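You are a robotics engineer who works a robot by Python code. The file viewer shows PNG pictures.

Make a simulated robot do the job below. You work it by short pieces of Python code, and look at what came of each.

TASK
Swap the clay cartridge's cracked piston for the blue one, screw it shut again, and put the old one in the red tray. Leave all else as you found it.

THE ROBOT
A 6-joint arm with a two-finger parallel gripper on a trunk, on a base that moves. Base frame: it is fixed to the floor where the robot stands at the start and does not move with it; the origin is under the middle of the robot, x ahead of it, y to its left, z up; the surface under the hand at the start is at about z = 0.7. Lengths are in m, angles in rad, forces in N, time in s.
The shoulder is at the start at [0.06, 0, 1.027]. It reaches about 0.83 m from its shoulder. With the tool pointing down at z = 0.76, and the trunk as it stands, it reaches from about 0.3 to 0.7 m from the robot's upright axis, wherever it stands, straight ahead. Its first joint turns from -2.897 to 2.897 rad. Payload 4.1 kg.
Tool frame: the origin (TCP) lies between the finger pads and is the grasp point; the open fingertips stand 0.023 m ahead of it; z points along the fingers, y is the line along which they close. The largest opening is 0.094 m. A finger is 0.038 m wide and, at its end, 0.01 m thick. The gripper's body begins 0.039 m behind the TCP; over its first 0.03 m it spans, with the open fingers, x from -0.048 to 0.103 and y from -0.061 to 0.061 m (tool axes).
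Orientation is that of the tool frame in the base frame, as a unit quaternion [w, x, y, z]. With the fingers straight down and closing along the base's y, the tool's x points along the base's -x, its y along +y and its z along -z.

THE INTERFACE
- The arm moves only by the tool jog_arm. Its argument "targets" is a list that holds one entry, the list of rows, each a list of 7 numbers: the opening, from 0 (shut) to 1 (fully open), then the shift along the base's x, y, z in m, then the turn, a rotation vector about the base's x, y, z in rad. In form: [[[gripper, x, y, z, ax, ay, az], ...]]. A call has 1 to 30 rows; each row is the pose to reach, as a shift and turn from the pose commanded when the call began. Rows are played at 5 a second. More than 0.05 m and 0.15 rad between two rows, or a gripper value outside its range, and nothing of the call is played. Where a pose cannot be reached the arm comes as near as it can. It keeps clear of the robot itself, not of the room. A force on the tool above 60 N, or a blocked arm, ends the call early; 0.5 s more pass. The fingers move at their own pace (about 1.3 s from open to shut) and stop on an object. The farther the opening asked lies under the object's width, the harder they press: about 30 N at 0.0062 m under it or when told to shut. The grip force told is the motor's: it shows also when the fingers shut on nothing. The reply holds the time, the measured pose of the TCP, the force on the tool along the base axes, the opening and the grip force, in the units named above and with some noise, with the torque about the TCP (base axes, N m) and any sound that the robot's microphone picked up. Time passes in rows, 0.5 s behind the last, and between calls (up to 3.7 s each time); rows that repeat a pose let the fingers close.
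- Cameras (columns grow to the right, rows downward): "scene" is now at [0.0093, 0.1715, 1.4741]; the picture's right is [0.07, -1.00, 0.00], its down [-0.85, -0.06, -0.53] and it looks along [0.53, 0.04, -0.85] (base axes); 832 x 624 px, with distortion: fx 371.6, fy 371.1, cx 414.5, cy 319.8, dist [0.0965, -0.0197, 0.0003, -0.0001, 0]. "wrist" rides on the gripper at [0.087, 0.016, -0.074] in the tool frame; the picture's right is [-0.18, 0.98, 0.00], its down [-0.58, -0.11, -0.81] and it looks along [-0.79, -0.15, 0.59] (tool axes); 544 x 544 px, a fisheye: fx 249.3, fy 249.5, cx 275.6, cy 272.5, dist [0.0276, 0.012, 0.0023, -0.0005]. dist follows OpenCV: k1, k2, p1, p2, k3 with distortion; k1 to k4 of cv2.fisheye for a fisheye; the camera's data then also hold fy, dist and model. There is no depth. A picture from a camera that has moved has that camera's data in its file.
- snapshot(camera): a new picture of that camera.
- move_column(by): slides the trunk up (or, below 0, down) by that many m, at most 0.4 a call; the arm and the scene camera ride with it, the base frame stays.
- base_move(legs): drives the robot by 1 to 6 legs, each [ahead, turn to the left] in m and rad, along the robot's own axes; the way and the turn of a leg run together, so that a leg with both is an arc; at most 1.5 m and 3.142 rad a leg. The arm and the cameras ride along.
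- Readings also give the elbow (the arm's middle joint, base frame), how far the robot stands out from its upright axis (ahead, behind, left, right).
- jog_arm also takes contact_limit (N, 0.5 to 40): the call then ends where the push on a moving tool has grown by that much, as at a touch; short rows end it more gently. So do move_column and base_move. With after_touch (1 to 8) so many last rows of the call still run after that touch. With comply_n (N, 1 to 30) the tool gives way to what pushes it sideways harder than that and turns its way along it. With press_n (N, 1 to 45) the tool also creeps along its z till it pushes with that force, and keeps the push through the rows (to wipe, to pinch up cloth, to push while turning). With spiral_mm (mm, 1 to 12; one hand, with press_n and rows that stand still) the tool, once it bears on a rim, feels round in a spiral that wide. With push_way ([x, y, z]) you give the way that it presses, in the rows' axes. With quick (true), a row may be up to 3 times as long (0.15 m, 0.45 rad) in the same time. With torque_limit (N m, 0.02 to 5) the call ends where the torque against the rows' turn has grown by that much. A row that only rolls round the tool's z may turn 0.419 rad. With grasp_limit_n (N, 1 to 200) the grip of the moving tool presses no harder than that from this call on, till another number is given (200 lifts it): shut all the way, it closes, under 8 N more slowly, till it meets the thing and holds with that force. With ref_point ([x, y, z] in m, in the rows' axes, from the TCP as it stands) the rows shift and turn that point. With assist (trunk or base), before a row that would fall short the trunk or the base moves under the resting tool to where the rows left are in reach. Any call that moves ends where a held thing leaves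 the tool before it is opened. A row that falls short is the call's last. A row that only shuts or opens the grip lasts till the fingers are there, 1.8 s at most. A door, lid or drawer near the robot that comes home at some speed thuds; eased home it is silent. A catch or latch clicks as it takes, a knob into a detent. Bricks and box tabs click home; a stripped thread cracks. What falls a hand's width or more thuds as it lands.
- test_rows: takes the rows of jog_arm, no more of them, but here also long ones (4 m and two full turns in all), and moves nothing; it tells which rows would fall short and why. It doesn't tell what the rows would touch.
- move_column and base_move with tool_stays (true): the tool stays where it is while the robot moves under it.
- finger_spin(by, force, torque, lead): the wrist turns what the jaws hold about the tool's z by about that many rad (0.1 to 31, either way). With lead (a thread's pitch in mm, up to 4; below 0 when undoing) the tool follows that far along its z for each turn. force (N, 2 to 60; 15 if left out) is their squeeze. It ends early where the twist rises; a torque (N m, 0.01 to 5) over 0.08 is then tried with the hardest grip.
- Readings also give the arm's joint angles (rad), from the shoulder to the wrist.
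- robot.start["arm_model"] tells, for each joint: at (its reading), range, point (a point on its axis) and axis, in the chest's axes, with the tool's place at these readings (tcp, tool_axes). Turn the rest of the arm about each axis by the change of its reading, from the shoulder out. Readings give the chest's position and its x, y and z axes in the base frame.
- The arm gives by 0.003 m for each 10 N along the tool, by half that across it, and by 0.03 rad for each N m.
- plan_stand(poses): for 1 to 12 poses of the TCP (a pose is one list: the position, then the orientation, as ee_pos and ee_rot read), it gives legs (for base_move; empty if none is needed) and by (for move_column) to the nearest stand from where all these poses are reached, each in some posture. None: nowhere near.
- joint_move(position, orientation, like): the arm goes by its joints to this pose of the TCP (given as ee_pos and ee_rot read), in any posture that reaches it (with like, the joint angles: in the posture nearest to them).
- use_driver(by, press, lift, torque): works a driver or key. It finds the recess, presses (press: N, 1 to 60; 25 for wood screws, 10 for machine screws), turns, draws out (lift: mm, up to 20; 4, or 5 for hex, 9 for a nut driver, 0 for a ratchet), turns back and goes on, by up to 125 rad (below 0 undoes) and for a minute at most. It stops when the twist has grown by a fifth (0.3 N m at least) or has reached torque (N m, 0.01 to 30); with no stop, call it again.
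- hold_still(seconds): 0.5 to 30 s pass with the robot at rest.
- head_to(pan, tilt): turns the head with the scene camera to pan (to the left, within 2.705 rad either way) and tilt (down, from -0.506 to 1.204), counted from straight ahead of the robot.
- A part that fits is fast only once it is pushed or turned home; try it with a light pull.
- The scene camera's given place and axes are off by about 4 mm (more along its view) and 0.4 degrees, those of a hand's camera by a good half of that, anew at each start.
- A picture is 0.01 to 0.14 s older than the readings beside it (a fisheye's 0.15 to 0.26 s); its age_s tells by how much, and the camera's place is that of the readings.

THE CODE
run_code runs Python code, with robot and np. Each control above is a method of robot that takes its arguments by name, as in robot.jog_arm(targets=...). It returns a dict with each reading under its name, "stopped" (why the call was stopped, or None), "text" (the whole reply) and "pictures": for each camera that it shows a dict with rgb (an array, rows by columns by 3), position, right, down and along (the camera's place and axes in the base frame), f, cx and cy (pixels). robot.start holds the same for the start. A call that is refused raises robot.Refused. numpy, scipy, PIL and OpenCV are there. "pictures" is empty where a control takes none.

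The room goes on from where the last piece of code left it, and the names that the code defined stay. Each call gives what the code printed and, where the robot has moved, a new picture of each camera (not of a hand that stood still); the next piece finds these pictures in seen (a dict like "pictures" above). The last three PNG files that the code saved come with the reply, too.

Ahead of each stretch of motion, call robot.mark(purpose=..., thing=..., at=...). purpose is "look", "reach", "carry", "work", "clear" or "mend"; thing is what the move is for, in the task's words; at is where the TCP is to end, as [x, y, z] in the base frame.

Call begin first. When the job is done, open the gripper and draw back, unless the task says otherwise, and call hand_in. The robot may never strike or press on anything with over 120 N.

Request:
begin()

```text
The code runs in /workdir/runs/start0.
time_s: 0.0
ee_pos: [0.3977, -0.1563, 0.9874]
ee_rot: [0.0, 0.0, 1.0, 0.0]
ft_force: [-0.1, -0.1, -0.1]
torque: [-0.02, -0.03, 0.0]
finger_gap: 0.094
gripper_force: 0.0
joint angles: [0.433, 0.134, 0.0, 2.061, 0.0, 0.946, -0.433]
elbow: [0.1322, -0.0325, 1.3317]
trunk travel left (down, up): [-0.457, 0.133]
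robot x, y, heading: [0.0016, 0.0007, -0.003]
stands out: [0.452, 0.255, 0.282, 0.268]
chest position: [0.0006, -0.0011, 1.027]
chest axes: [[1.0, 0.0, 0.0], [0.0, 1.0, 0.0], [0.0, 0.0, 1.0]]
head pan, tilt: [0.072, 1.012]
at 0 s; pictures: scene, wrist
```

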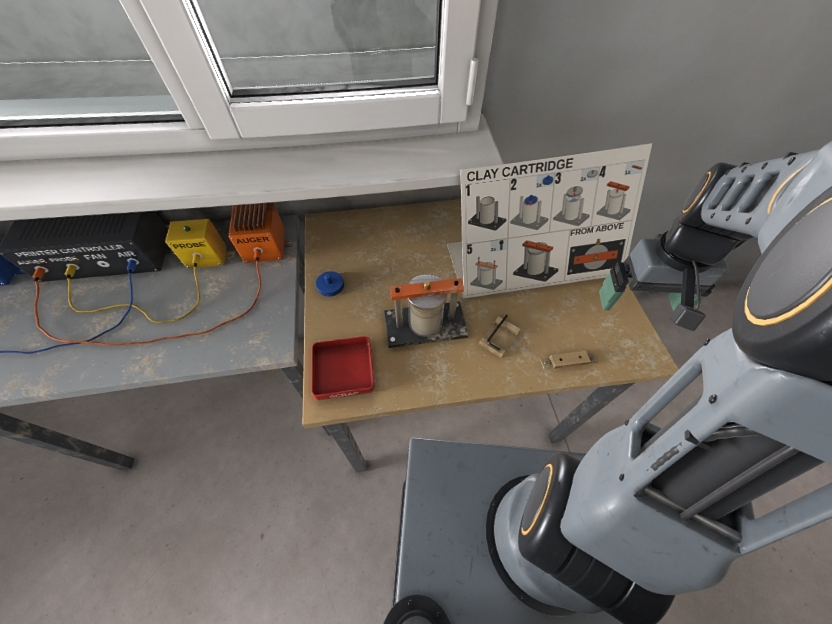

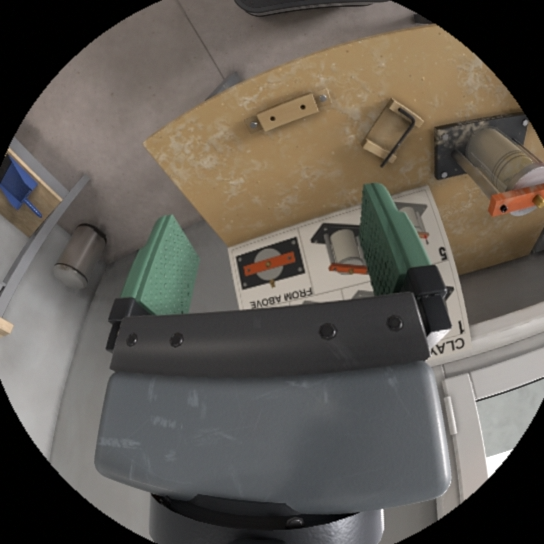

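```python
import cv2, os
from PIL import Image
print(os.getcwd())
print(robot.start.keys())
print(robot.start['arm_model'])
S=robot.start['pictures']['scene']; W=robot.start['pictures']['wrist']
for k,v in S.items():
    if k!='rgb': print(k,v)
for k,v in W.items():
    if k!='rgb': print(k,v)
def crop(p,x0,y0,x1,y1,s,name):
    im=p['rgb'] if isinstance(p,dict) else p
    c=np.ascontiguousarray(im[y0:y1,x0:x1])
    c=cv2.resize(c,None,fx=s,fy=s,interpolation=cv2.INTER_CUBIC)
    Image.fromarray(np.clip(c,0,255).astype(np.uint8)).save(name)
crop(S,450,135,660,305,6,'a.png')
crop(S,370,260,610,385,6,'b.png')
crop(W,220,70,544,320,4,'c.png')
```

```text
/workdir/runs/start0
dict_keys(['stopped', 'text', 'time_s', 'ee_pos', 'ee_rot', 'ft_force', 'torque', 'finger_gap', 'gripper_force', 'joint angles', 'elbow', 'trunk travel left (down, up)', 'robot x, y, heading', 'stands out', 'chest position', 'chest axes', 'head pan, tilt', 'pictures', 'arm_model'])
{'at': [0.43267, 0.13456, 0.0, 2.06176, -0.00017, 0.94527, -0.43267], 'range': [[-2.86234, 2.86234], [-1.46608, 2.05949], [0.0, 0.0], [0.03491, 2.56563], [-2.86234, 2.86234], [-2.00713, 2.00713], [-3.00197, 3.00197]], 'point': [[0.06, 0.0, -0.1608], [0.06, 0.0, 0.0001], [0.0714, -0.0053, 0.0929], [0.1306, -0.0326, 0.3046], [0.2292, -0.0782, 0.2708], [0.3978, -0.156, 0.1367], [0.3978, -0.156, 0.0667]], 'axis': [[0.0, 0.0, -1.0], [0.4193, 0.9078, 0.0], [0.0, 0.0, 0.0], [0.4193, 0.9078, 0.0], [0.736, -0.3399, -0.5855], [0.4193, 0.9079, -0.0001], [0.0, 0.0, -1.0]], 'slides': [False, False, False, False, False, False, False], 'tcp': [0.3978, -0.1561, -0.0403], 'tool_axes': [[-1.0, 0.0, 0.0], [0.0, 1.0, 0.0], [0.0, 0.0, -1.0]]}
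position [0.0093 0.1715 1.4741]
right [ 0.0723 -0.9974  0.    ]
down [-0.8457 -0.0614 -0.53  ]
along [ 0.5287  0.0383 -0.848 ]
f 371.6
cx 414.5
cy 319.8
fy 371.1
dist [ 0.0965 -0.0197  0.0003 -0.0001  0.    ]
model radial
age_s 0.112
position [ 0.3122 -0.1406  1.0594]
right [1.847e-01 9.828e-01 3.000e-04]
down [ 0.5819 -0.1095  0.8059]
along [ 0.792  -0.1486 -0.5921]
f 249.3
cx 275.6
cy 272.5
fy 249.5
dist [ 0.0276  0.012   0.0023 -0.0005]
model fisheye
age_s 0.175
at 0 s; pictures: a.png, b.png, c.png
```

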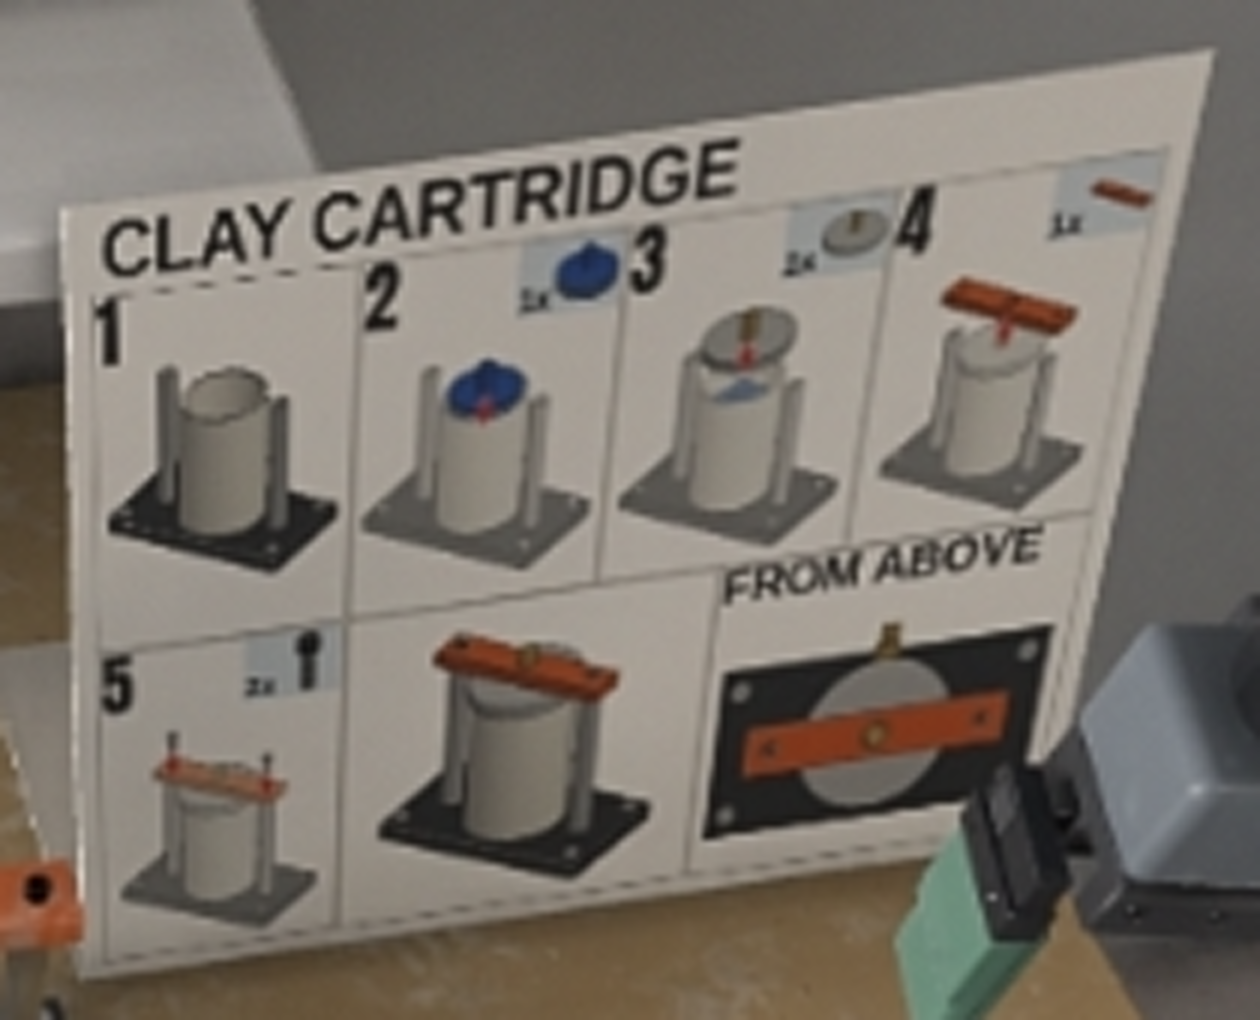

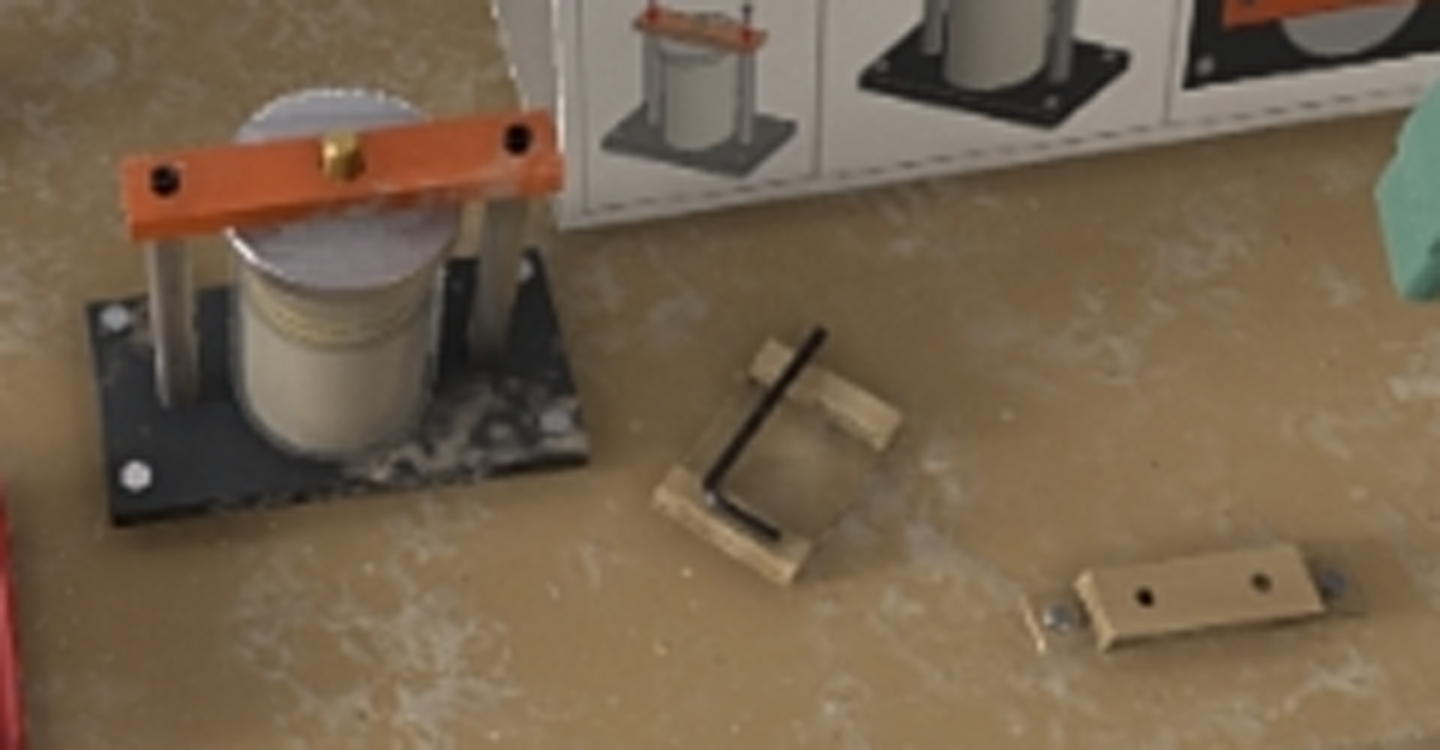

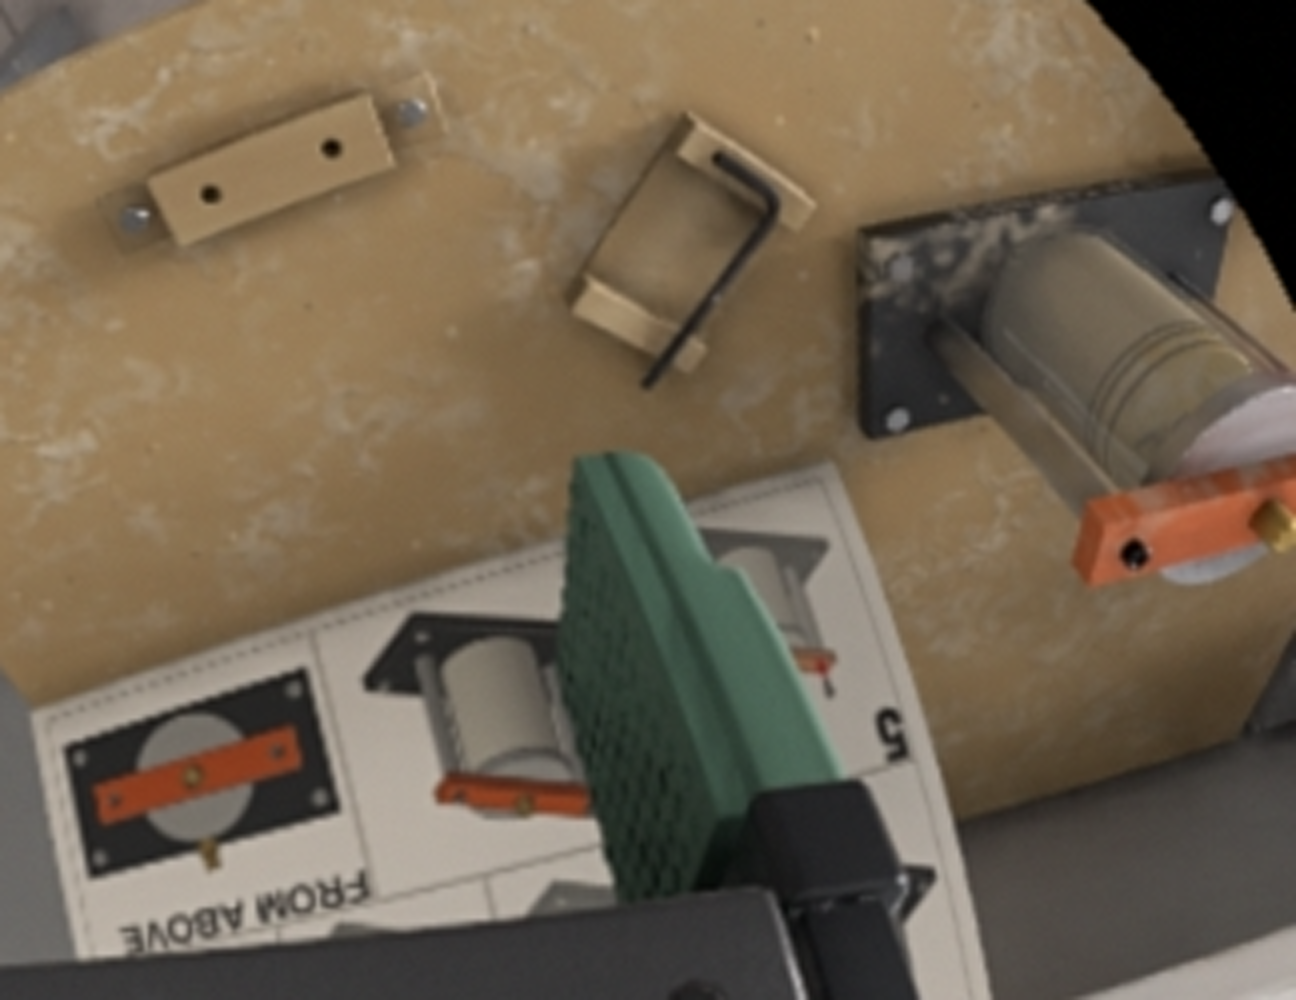

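```python
from scipy.spatial.transform import Rotation as Rot
np.set_printoptions(precision=4,suppress=True,linewidth=150)
def Kof(p): return np.array([[p['f'],0,p['cx']],[0,p['fy'],p['cy']],[0,0,1.]])
def Rof(p):
    M=np.array([p['right'],p['down'],p['along']],float).T
    u,s,vt=np.linalg.svd(M); return u@vt
def ray(p,uv):
    uv=np.array(uv,float).reshape(-1,1,2)
    if p['model']=='fisheye': n=cv2.fisheye.undistortPoints(uv,Kof(p),np.array(p['dist'],float))
    else: n=cv2.undistortPointsIter(uv,Kof(p),np.array(p['dist'],float),None,None,(3,50,1e-9))
    n=n.reshape(-1,2); d=np.c_[n,np.ones(len(n))]@Rof(p).T
    d/=np.linalg.norm(d,axis=1)[:,None]
    return d[0] if len(d)==1 else d
def proj(p,X):
    X=np.array(X,float); sh=X.shape[:-1]
    c=(X.reshape(-1,3)-np.array(p['position']))@Rof(p)
    k=p['dist']
    if p['model']=='fisheye':
        r=np.hypot(c[:,0],c[:,1])+1e-12; th=np.arctan2(r,c[:,2])
        td=th*(1+k[0]*th**2+k[1]*th**4+k[2]*th**6+k[3]*th**8)
        x=td*c[:,0]/r; y=td*c[:,1]/r
    else:
        a=c[:,0]/c[:,2]; b=c[:,1]/c[:,2]; r2=a*a+b*b
        g=1+k[0]*r2+k[1]*r2**2+k[4]*r2**3
        x=a*g+2*k[2]*a*b+k[3]*(r2+2*a*a); y=b*g+k[2]*(r2+2*b*b)+2*k[3]*a*b
    return np.stack([p['f']*x+p['cx'],p['fy']*y+p['cy']],-1).reshape(*sh,2)
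def onz(p,uv,z):
    d=ray(p,uv); o=np.array(p['position']); return o+d*(z-o[2])/d[2]
def tri(obs):
    A=np.zeros((3,3)); b=np.zeros(3)
    for p,uv in obs:
        d=ray(p,uv); M=np.eye(3)-np.outer(d,d); A+=M; b+=M@np.array(p['position'])
    X=np.linalg.solve(A,b)
    return X,[np.round(proj(p,X)-np.array(uv),1) for p,uv in obs]
def snap(cam,n=8):
    ims=[];ps=[]
    for i in range(n):
        r=robot.snapshot(camera=cam); p=r['pictures'][cam]; ims.append(p['rgb'].astype(np.float32)); ps.append(p)
    q=dict(p); q['rgb']=np.mean(ims,0)
    for k in ['position','right','down','along']: q[k]=np.mean([x[k] for x in ps],0)
    q['r']={k:v for k,v in r.items() if k!='pictures'}
    return q
def un(c,x0,y0,s): return ((c[0]+.5)/s-.5+x0,(c[1]+.5)/s-.5+y0)
S0=snap('scene'); W0=snap('wrist')
print(S0['r']['text']); print(W0['position'],S0['position'])
pts={'keytip':((821,331),(648,384)),'keycorner':((708,490),(777,203)),'keyshort':((778,536),(716,157)),
'hole1':((1145,597),(332,148)),'hole2':((1261,581),(210,193)),'screwR':((517,138),(1134,553)),'nip':((342,150),(1280,528)),
'boltFR':((555,420),(902,268)),'boltBR':((526,270),(897,419)),'boltFL':((135,476),(1221,210)),'posterBL':((560,230),(833,462))}
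for k,(a,b) in pts.items():
    print(k,*tri([(S,un(a,370,260,6)),(W,un(b,220,70,4))]))
crop(S0,465,300,535,370,14,'a.png')
crop(W0,350,85,440,175,11,'b.png')
crop(S0,300,255,480,410,7,'c.png')
```

```text
taken
[ 0.3122 -0.1406  1.0594] [0.0093 0.1715 1.4741]
keytip [ 0.5132 -0.0131  0.7225] [array([-0. , -1.8]), array([-0.5, -2.7])]
keycorner [0.4409 0.0337 0.7166] [array([-0.4, -2.1]), array([-1. , -3.3])]
keyshort [0.4234 0.0081 0.7159] [array([-0.5, -2.2]), array([-1.3, -3.5])]
hole1 [ 0.4118 -0.1261  0.7099] [array([-1.3, -2.5]), array([-2.5, -3.7])]
hole2 [ 0.422  -0.1696  0.7088] [array([-1.4, -2.3]), array([-2.6, -3.2])]
screwR [0.4977 0.1196 0.8546] [array([ 0.2, -1.6]), array([ 0.1, -2.6])]
nip [0.4841 0.1804 0.8595] [array([ 0.2, -1.5]), array([ 0.1, -2.4])]
boltFR [0.4669 0.0922 0.7176] [array([-0.2, -1.8]), array([-0.6, -2.8])]
boltBR [0.5343 0.1043 0.723 ] [array([ 0.1, -1.8]), array([-0.2, -2.6])]
boltFL [0.4309 0.255  0.7149] [array([-0.2, -1.7]), array([-0.4, -2.4])]
posterBL [0.5679 0.0886 0.7062] [array([ 0.2, -1.9]), array([-0.1, -2.6])]
at 0 s; pictures: a.png, b.png, c.png
```

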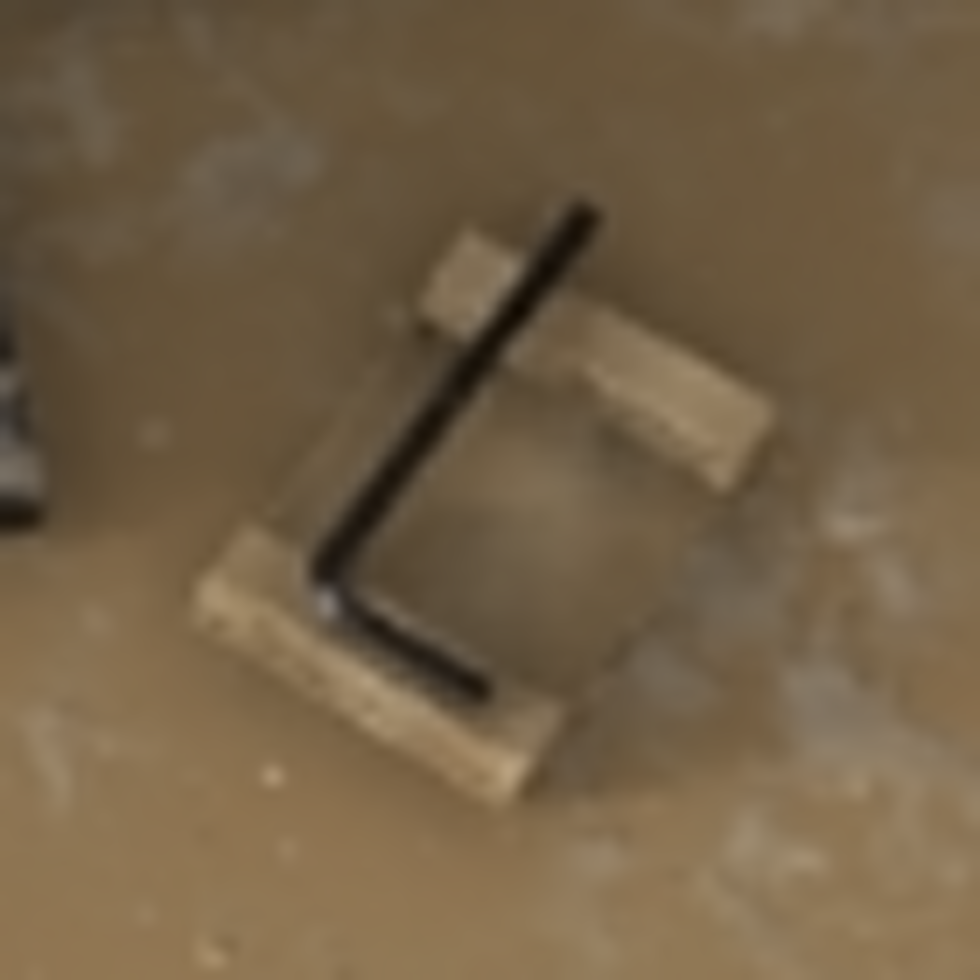

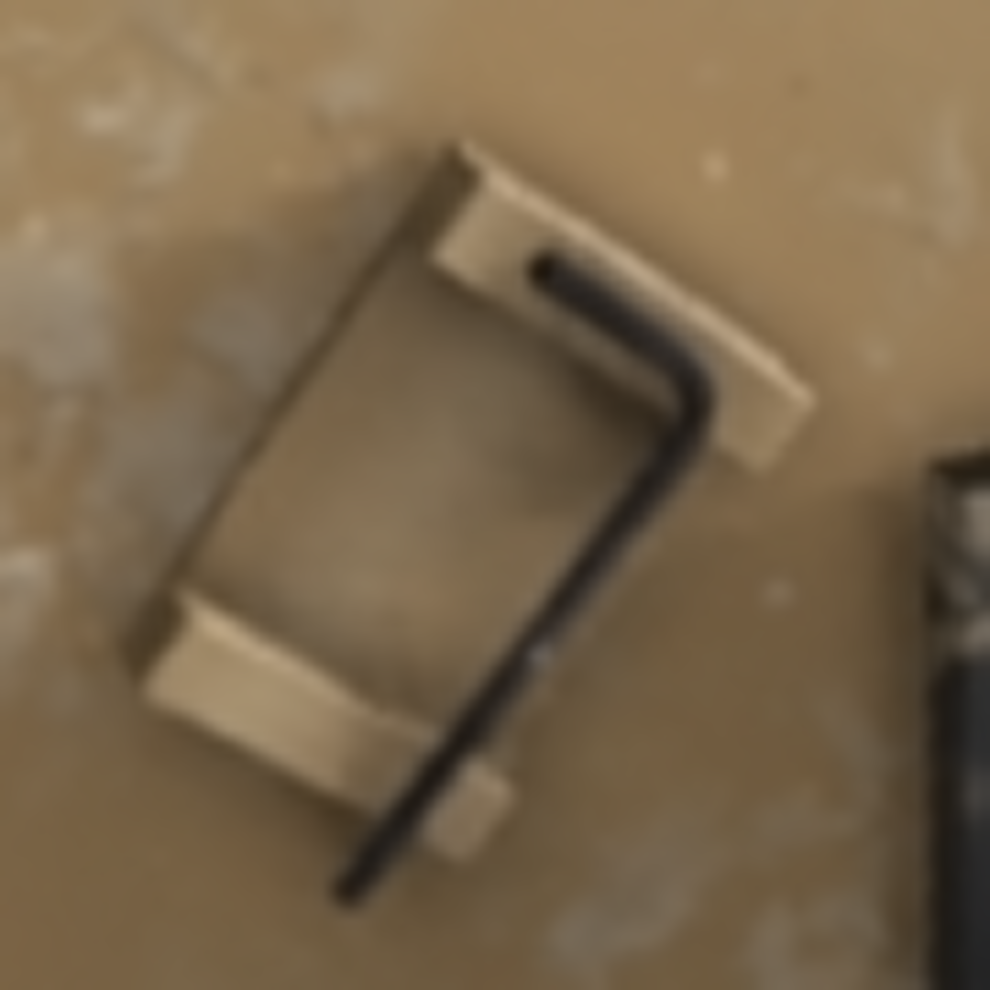

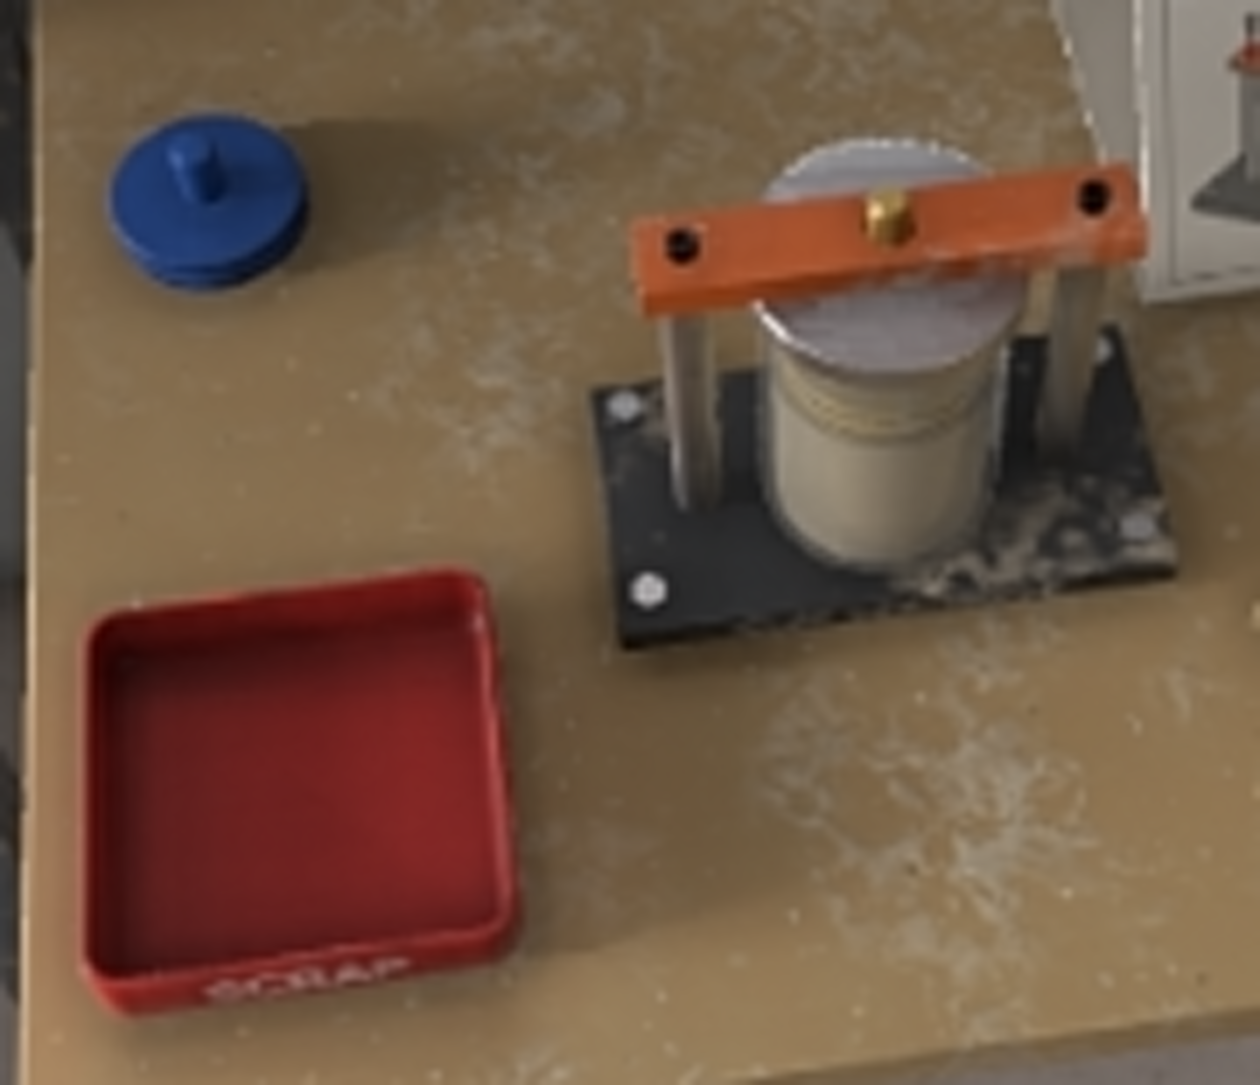

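```python
print('posterTL',*tri([(S0,(460,169)),(W0,(471,357))]))
for k,uv,z in [('tableFL',(303,426),.7),('tableFR',(678,372),.7),('tableBL',(305,213),.7),('blue',un((208,190),300,255,7),.715),('tray',un((300,790),300,255,7),.71),('screwL',un((682,245),300,255,7),.855),('screwR',un((1093,196),300,255,7),.855),('posterBL',(463,298),.7)]:
    print(k,onz(S0,uv,z))
print('tableFR',*tri([(S0,(678,372)),(W0,(144,143))]))
print('posterBR',onz(W0,(228,248),.7))
AM=robot.start['arm_model']
def fk(q,chest=np.array([0.0006,-0.0011,1.027]),allp=False):
    R=np.eye(3); t=np.zeros(3); P=[]
    for i in range(7):
        a=np.array(AM['axis'][i]); p=np.array(AM['point'][i]); P.append(R@p+t+chest)
        if np.linalg.norm(a)<.5: continue
        Ri=Rot.from_rotvec(a/np.linalg.norm(a)*(q[i]-AM['at'][i])).as_matrix()
        t=R@(p-Ri@p)+t; R=R@Ri
    pos=R@np.array(AM['tcp'])+t+chest; Rt=R@np.array(AM['tool_axes']).T
    return (pos,Rt,P) if allp else (pos,Rt)
from scipy.optimize import least_squares
def ik(pos,R,q0,chest=np.array([0.0006,-0.0011,1.027])):
    idx=[0,1,3,4,5,6]
    def f(x):
        q=np.zeros(7); q[idx]=x; p,Rt=fk(q,chest)
        return np.r_[p-pos,0.2*Rot.from_matrix(Rt@R.T).as_rotvec(),1e-4*(x-np.array(q0)[idx])]
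    s=least_squares(f,np.array(q0)[idx]); q=np.zeros(7); q[idx]=s.x; return q
def q2R(q): return Rot.from_quat([q[1],q[2],q[3],q[0]]).as_matrix()
def R2q(R):
    q=Rot.from_matrix(R).as_quat(); return [q[3],q[0],q[1],q[2]]
def ori(hx,tilt=0):
    # hx: heading (deg) of tool x; tilt (deg) >0: tool z leans toward that heading (camera side up)
    h=np.radians(hx); a=np.radians(tilt); u=np.array([np.cos(h),np.sin(h),0]); e=np.array([0,0,1.])
    z=-np.cos(a)*e+np.sin(a)*u; x=np.cos(a)*u+np.sin(a)*e
    return np.array([x,np.cross(z,x),z]).T
for dz in [0,-0.15]:
    ch=np.array([0.0006,-0.0011,1.027+dz]); print('dz',dz)
    q=np.array(robot.start['joint angles'])
    way=[(.398,-.156,.987,-180,0),(.43,-.08,.89,-100,0),(.45,.03,.80,-33,45),(.465,.018,.735,-33,50),(.465,.018,.80,-33,45),(.412,-.11,.80,-90,-40),(.412,-.11,.77,-90,-40),(.412,-.15,.83,-90,-35),(.412,-.126,.84,-180,0),(.412,-.126,.78,-180,0),(.498,.12,.94,-180,0)]
    for a,b in zip(way[:-1],way[1:]):
        for s in np.linspace(0,1,9)[1:]:
            w=np.array(a)*(1-s)+np.array(b)*s; q=ik(w[:3],ori(w[3],w[4]),q,ch)
        print(b,q.round(2),fk(q,ch,True)[2][3].round(2))
crop(W0,90,160,470,380,3.4,'a.png')
crop(S0,585,215,745,345,8,'b.png')
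```

```text
posterTL [0.7078 0.1216 0.9756] [array([ 2.4, -3.6]), array([ 2.2, -4.5])]
tableFL [0.2181 0.4165 0.7   ]
tableFR [ 0.3998 -0.3748  0.7   ]
tableBL [0.8386 0.5545 0.7   ]
blue [0.5815 0.4315 0.715 ]
tray [0.3487 0.3575 0.71  ]
screwL [0.4663 0.2409 0.855 ]
screwR [0.4932 0.1201 0.855 ]
posterBL [0.5662 0.0881 0.7   ]
tableFR [ 0.433  -0.4175  0.6342] [array([-1.7, -0.1]), array([-1.6,  0.4])]
posterBR [ 0.6854 -0.3159  0.7   ]
dz 0
(0.43, -0.08, 0.89, -100, 0) [ 0.21  0.35  0.    2.13 -0.    0.67 -1.61] [ 0.2  -0.03  1.31]
(0.45, 0.03, 0.8, -33, 45) [-0.34  0.65  0.    2.35 -2.1   0.71 -0.17] [0.27 0.07 1.25]
(0.465, 0.018, 0.735, -33, 50) [-0.31  0.93  0.    2.22 -2.26  0.88  0.01] [0.32 0.08 1.19]
(0.465, 0.018, 0.8, -33, 45) [-0.28  0.66  0.    2.31 -2.13  0.69 -0.2 ] [0.27 0.06 1.25]
(0.412, -0.11, 0.8, -90, -40) [ 0.56  0.77  0.    1.95  0.71  0.98 -2.71] [ 0.27 -0.13  1.23]
(0.412, -0.11, 0.77, -90, -40) [ 0.56  0.85  0.    1.92  0.73  0.94 -2.75] [ 0.28 -0.14  1.21]
(0.412, -0.15, 0.83, -90, -35) [ 0.62  0.69  0.    1.91  0.58  1.01 -2.62] [ 0.25 -0.13  1.24]
(0.412, -0.126, 0.84, -180, 0) [ 0.34  0.46  0.    2.15 -0.    0.53 -0.34] [ 0.22 -0.06  1.29]
(0.412, -0.126, 0.78, -180, 0) [ 0.34  0.64  0.    2.13 -0.    0.38 -0.34] [ 0.26 -0.07  1.26]
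(0.498, 0.12, 0.94, -180, 0) [-0.27  0.44  0.    1.79 -0.    0.91  0.27] [0.22 0.04 1.29]
dz -0.15
(0.43, -0.08, 0.89, -100, 0) [ 0.21  0.08  0.    1.96 -0.    1.11 -1.61] [ 0.12 -0.01  1.19]
(0.45, 0.03, 0.8, -33, 45) [-0.34  0.14  0.    2.39 -1.49  0.6  -0.93] [0.14 0.03 1.18]
(0.465, 0.018, 0.735, -33, 50) [-0.31  0.39  0.    2.39 -1.94  0.69 -0.44] [0.21 0.05 1.15]
(0.465, 0.018, 0.8, -33, 45) [-0.28  0.17  0.    2.36 -1.51  0.57 -0.96] [0.14 0.02 1.18]
(0.412, -0.11, 0.8, -90, -40) [ 0.56  0.4   0.    1.97  0.61  1.26 -2.47] [ 0.19 -0.08  1.15]
(0.412, -0.11, 0.77, -90, -40) [ 0.56  0.46  0.    1.98  0.62  1.2  -2.52] [ 0.21 -0.09  1.14]
(0.412, -0.15, 0.83, -90, -35) [ 0.62  0.36  0.    1.88  0.5   1.32 -2.42] [ 0.18 -0.09  1.16]
(0.412, -0.126, 0.84, -180, 0) [ 0.34  0.13  0.    2.05 -0.    0.96 -0.34] [ 0.13 -0.03  1.18]
(0.412, -0.126, 0.78, -180, 0) [ 0.34  0.24  0.    2.12 -0.    0.78 -0.34] [ 0.16 -0.04  1.17]
(0.498, 0.12, 0.94, -180, 0) [-0.27  0.27  0.    1.56 -0.    1.31  0.27] [0.18 0.03 1.17]
at 0 s; pictures: a.png, b.png
```

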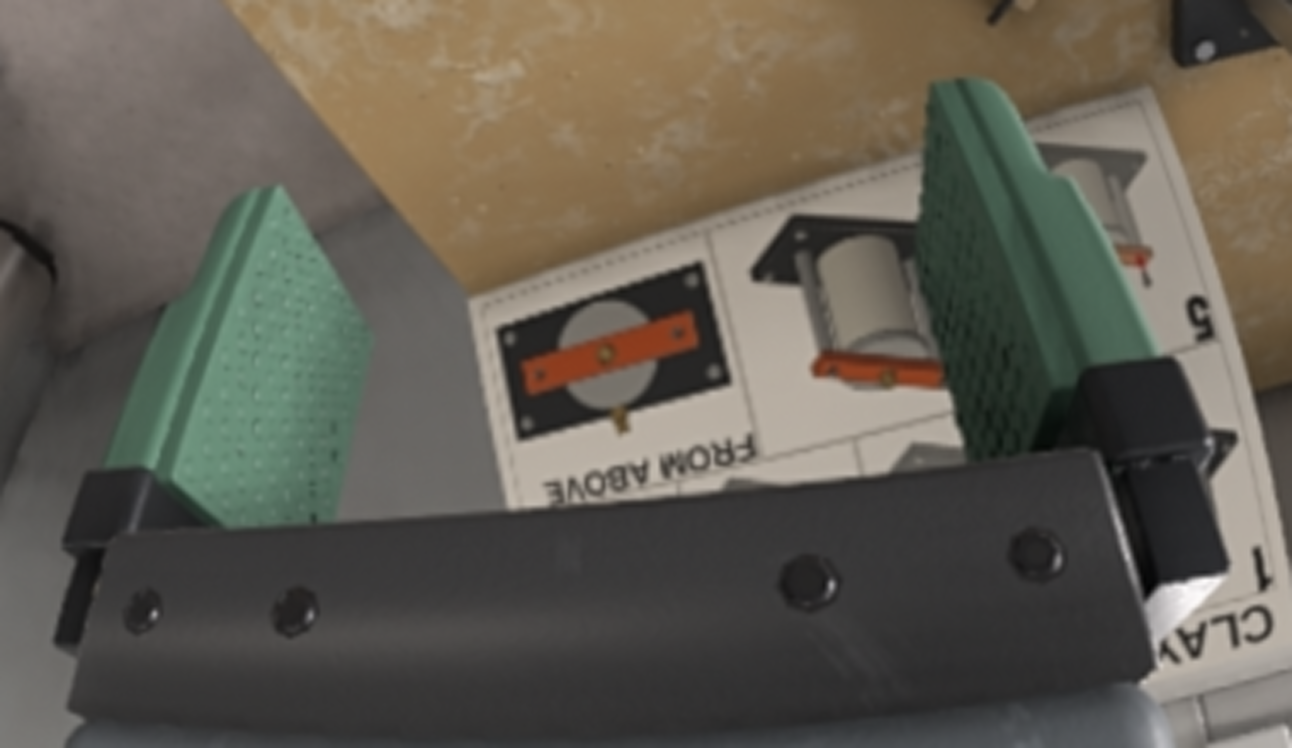

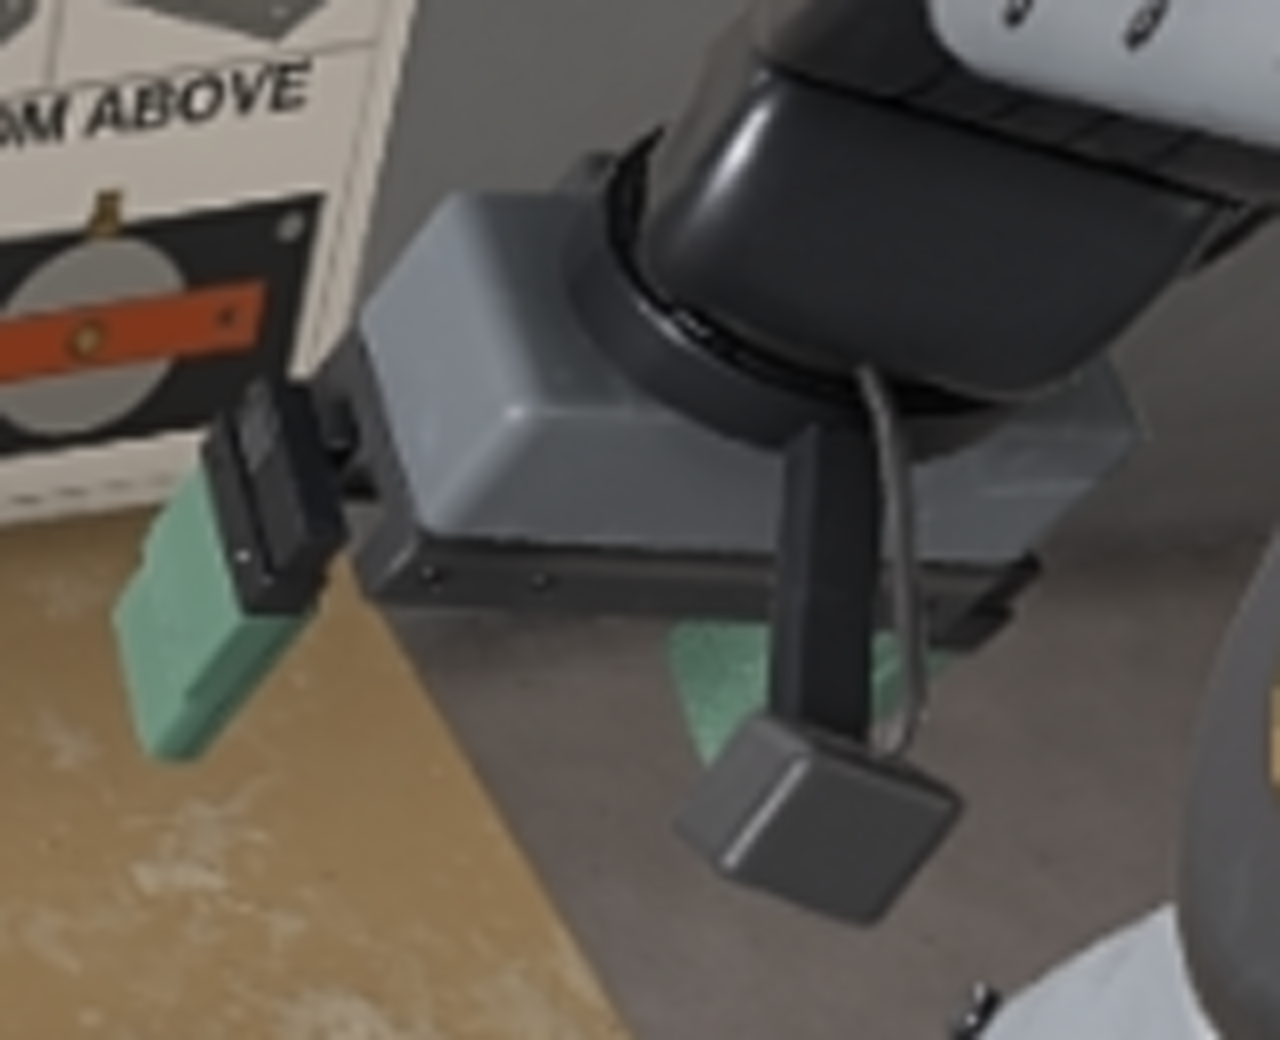

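```python
from scipy.interpolate import PchipInterpolator
from scipy.spatial.transform import Slerp
ST={'r':robot.start,'g':1.0}
def cur():
    r=ST['r']; return np.array(r['ee_pos'],float), q2R(r['ee_rot'])
def rep(r,full=False):
    if 'ee_pos' in r: ST['r']=r
    if full: print(r['text'])
    else:
        print('t',r['time_s'],'pos',r['ee_pos'],'rot',r['ee_rot'],'F',r['ft_force'],'T',r['torque'],'gap',r['finger_gap'],'gf',r['gripper_force'],'stop:',r['stopped'])
        print('  q',r['joint angles'],'chest',r['chest position'],{k:v for k,v in r.items() if k not in robot.start})
    return r
def mkrows(way,v=0.15,w=0.6,nmin=3):
    # way: list of (pos,R,grip); smooth path from the present pose
    p0,R0=cur()
    P=[p0]+[np.array(x[0],float) for x in way]; Rs=[R0]+[x[1] for x in way]; G=[ST['g']]+[x[2] for x in way]
    for i in range(1,len(P)):
        if Rs[i] is None: Rs[i]=Rs[i-1]
        if G[i] is None: G[i]=G[i-1]
    T=[0]
    for i in range(1,len(P)):
        T.append(T[-1]+max(np.linalg.norm(P[i]-P[i-1])/v,Rot.from_matrix(Rs[i]@Rs[i-1].T).magnitude()/w,0.02))
    T=np.array(T); fp=PchipInterpolator(T,np.array(P)); fr=Slerp(T,Rot.from_matrix(np.array(Rs)))
    n=max(nmin,int(np.ceil(T[-1]*5))+2)
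    while True:
        wt=np.minimum(1,np.minimum(np.arange(1,n+1),np.arange(n,0,-1))/3.0); s=np.minimum(np.cumsum(wt)/wt.sum()*T[-1],T[-1])
        pp=fp(s); rr=fr(s); gg=np.interp(s,T,G)
        dp=np.linalg.norm(np.diff(np.vstack([p0,pp]),axis=0),axis=1).max()
        ra=Rot.concatenate([Rot.from_matrix(R0),rr]); dr=(ra[1:]*ra[:-1].inv()).magnitude().max()
        if dp<0.048 and dr<0.145: break
        n+=1
    return p0,R0,pp,rr,gg
def go(way,v=0.15,w=0.6,nmin=3,hold=0,test=False,full=False,**kw):
    p0,R0,pp,rr,gg=mkrows(way,v,w,nmin)
    idx=list(range(len(pp)))+[len(pp)-1]*hold
    for k in range(0,len(idx),30):
        ii=idx[k:k+30]
        rows=[[float(np.clip(gg[i],0,1))]+[float(x) for x in pp[i]-p0]+[float(x) for x in Rot.from_matrix(rr[i].as_matrix()@R0.T).as_rotvec()] for i in ii]
        if test:
            print(len(idx),robot.test_rows(targets=[rows])['text']); return
        r=rep(robot.jog_arm(targets=[rows],**kw),full); ST['g']=float(gg[ii[-1]])
        if r['stopped']: break
        p0=pp[ii[-1]]; R0=rr[ii[-1]].as_matrix()
    return r
VW=[]
def wsnap(n=8):
    p=snap('wrist',n); p['ee']=cur(); p['gap']=ST['r']['finger_gap']; VW.append(p); return p
W0['ee']=cur(); W0['gap']=.094; VW.append(W0)
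robot.mark(purpose='reach',thing='hex key',at=[0.465,0.018,0.73])
way=[((.415,-.10,.83),ori(-115,0),1.0)]
go(way,test=True)
r=go(way,full=True)
W1=wsnap()
print(W1['position'],(W1['position']-cur()[0])@cur()[1])
crop(W1,0,0,544,544,2,'a.png')
```

```text
12 every row is in reach
time_s: 2.9
ee_pos: [0.4154, -0.0996, 0.8299]
ee_rot: [-0.002, -0.538, 0.843, 0.0]
ft_force: [-0.6, -0.7, 0.8]
torque: [-0.02, 0.01, 0.02]
finger_gap: 0.094
gripper_force: 0.0
joint angles: [0.271, 0.487, 0.0, 2.162, -0.009, 0.494, -1.4]
elbow: [0.2317, -0.047, 1.2844]
joints allow a turn about the tool's z of: [4.363, -1.571]
trunk travel left (down, up): [-0.457, 0.133]
robot x, y, heading: [0.0016, 0.0007, -0.003]
stands out: [0.479, 0.255, 0.282, 0.268]
chest position: [0.0006, -0.0011, 1.027]
chest axes: [[1.0, 0.0, 0.0], [0.0, 1.0, 0.0], [0.0, 0.0, 1.0]]
head pan, tilt: [0.072, 1.012]
[ 0.3664 -0.1716  0.9016] [ 0.0862  0.0143 -0.0714]
at 3 s; pictures: scene, wrist, a.png
```

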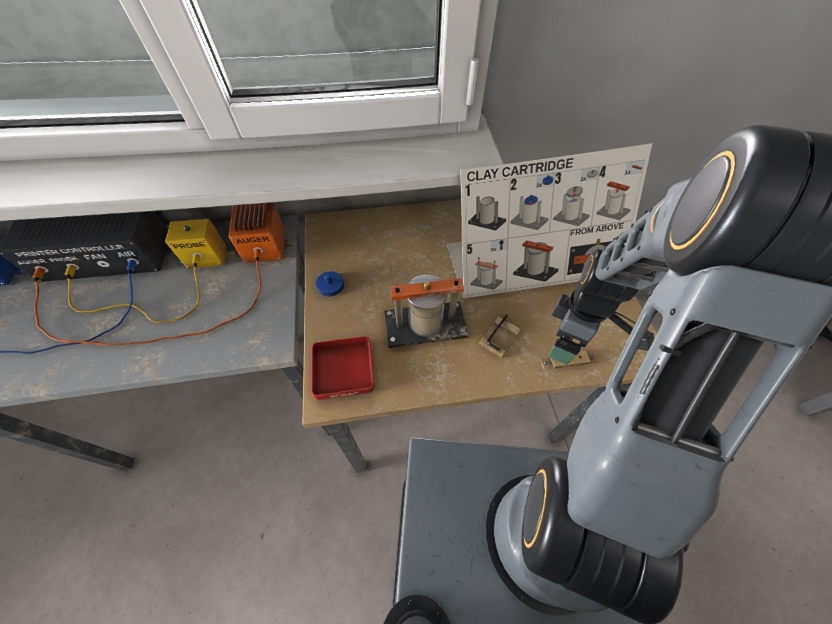

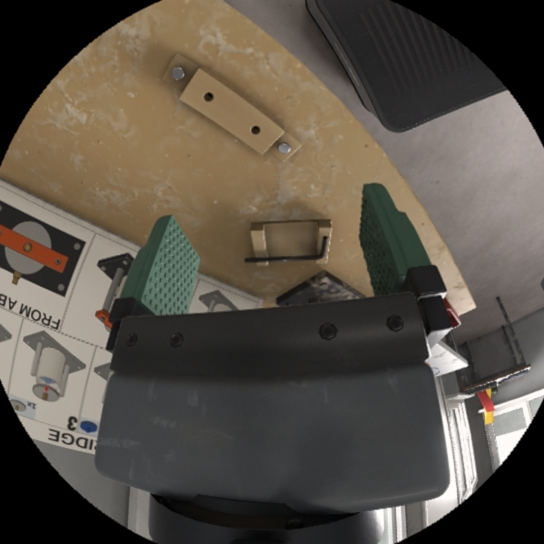

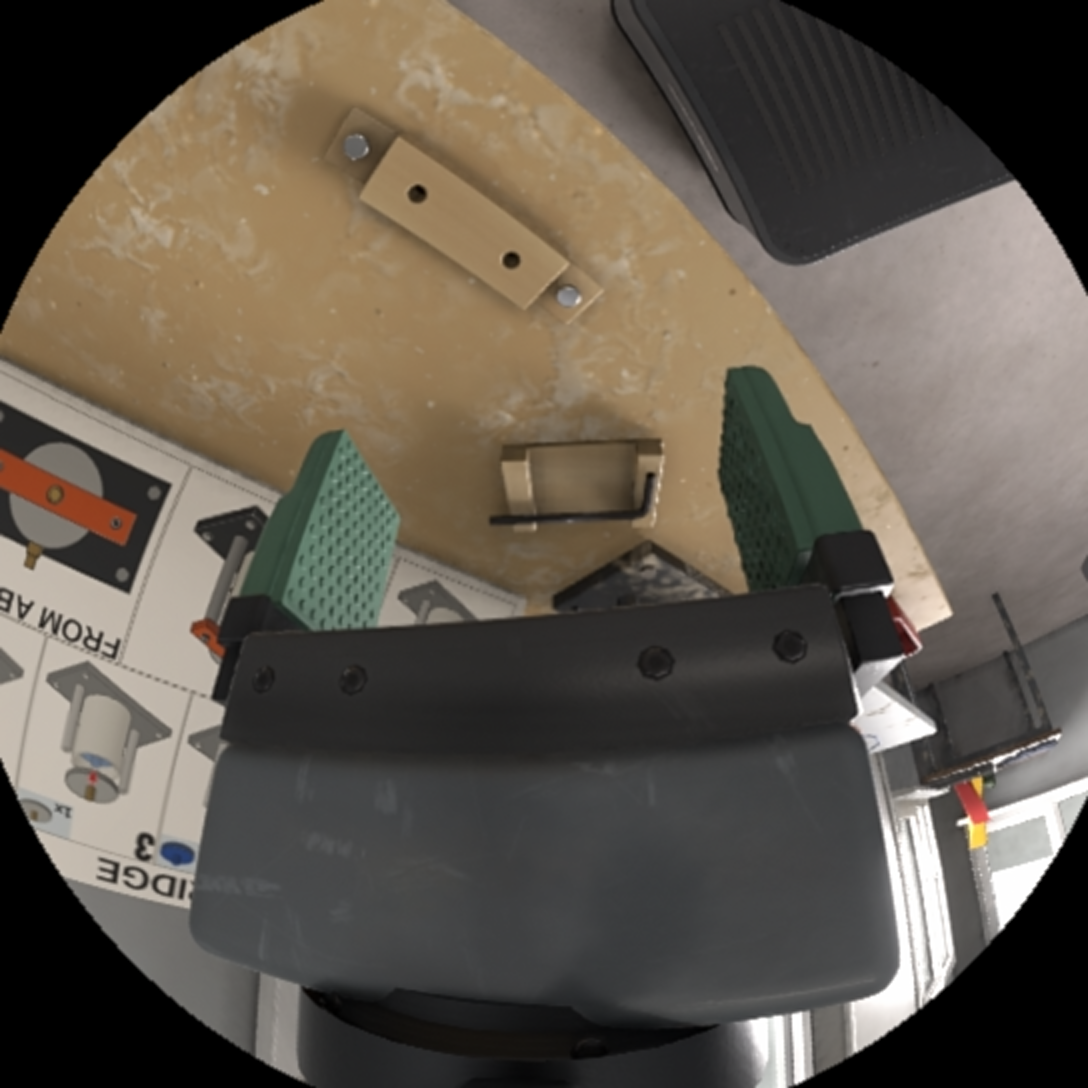

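```python
crop(W1,155,45,310,170,8,'a.png')
crop(W1,235,205,345,280,11,'b.png')
crop(W1,0,190,140,460,5,'c.png')
print(W1['r'])
for i in range(4):
    p=robot.snapshot(camera='wrist')['pictures']['wrist']; print(p['position'],p['right'],p['along'])
for p in VW:
    print(p['ee'][1].T@Rof(p))
pts={'hole1':(un((332,148),220,70,4),un((511,260),0,0,2)),'hole2':(un((210,193),220,70,4),un((417,193),0,0,2)),'tip':(un((345,897),350,85,11),un((490,520),0,0,2)),'short':(un((535,265),350,85,11),un((651,473),0,0,2)),'speck':(un((714,163),350,85,11),un((733,291),0,0,2)),'speck2':(un((452,330),220,70,4),un((430,404),0,0,2))}
for k,(a,b) in pts.items(): print(k,*tri([(W0,a),(W1,b)]))
```

```text
{'stopped': None, 'text': 'taken', 'taken': ''}
[ 0.3664 -0.1716  0.9016] [-0.8142  0.5806  0.0004] [ 0.4666  0.6548 -0.5945]
[ 0.3664 -0.1716  0.9016] [-0.8142  0.5806  0.0004] [ 0.4666  0.6548 -0.5945]
[ 0.3664 -0.1716  0.9016] [-0.8142  0.5806  0.0004] [ 0.4666  0.6548 -0.5945]
[ 0.3664 -0.1716  0.9016] [-0.8142  0.5806  0.0004] [ 0.4666  0.6548 -0.5945]
[[-0.1846 -0.5819 -0.792 ]
 [ 0.9828 -0.1095 -0.1486]
 [-0.0003 -0.8059  0.5921]]
[[-0.1837 -0.5816 -0.7924]
 [ 0.983  -0.1078 -0.1487]
 [ 0.0011 -0.8063  0.5916]]
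hole1 [ 0.4167 -0.1238  0.7203] [array([0.3, 1.6]), array([ 2.2, -1.9])]
hole2 [ 0.4198 -0.165   0.7386] [array([0.1, 1.6]), array([ 2.7, -2. ])]
tip [ 0.5217 -0.0126  0.7205] [array([-0.3,  0.7]), array([ 1. , -0.4])]
short [0.4295 0.0094 0.7169] [array([0. , 1.1]), array([ 1.2, -0.9])]
speck [ 0.3677 -0.0724  0.8227] [array([-51.6, -14.6]), array([25.6, 96.3])]
speck2 [ 0.4952 -0.0881  0.7115] [array([-0.4,  1. ]), array([ 1.6, -0.5])]
at 3 s; pictures: a.png, b.png, c.png
```

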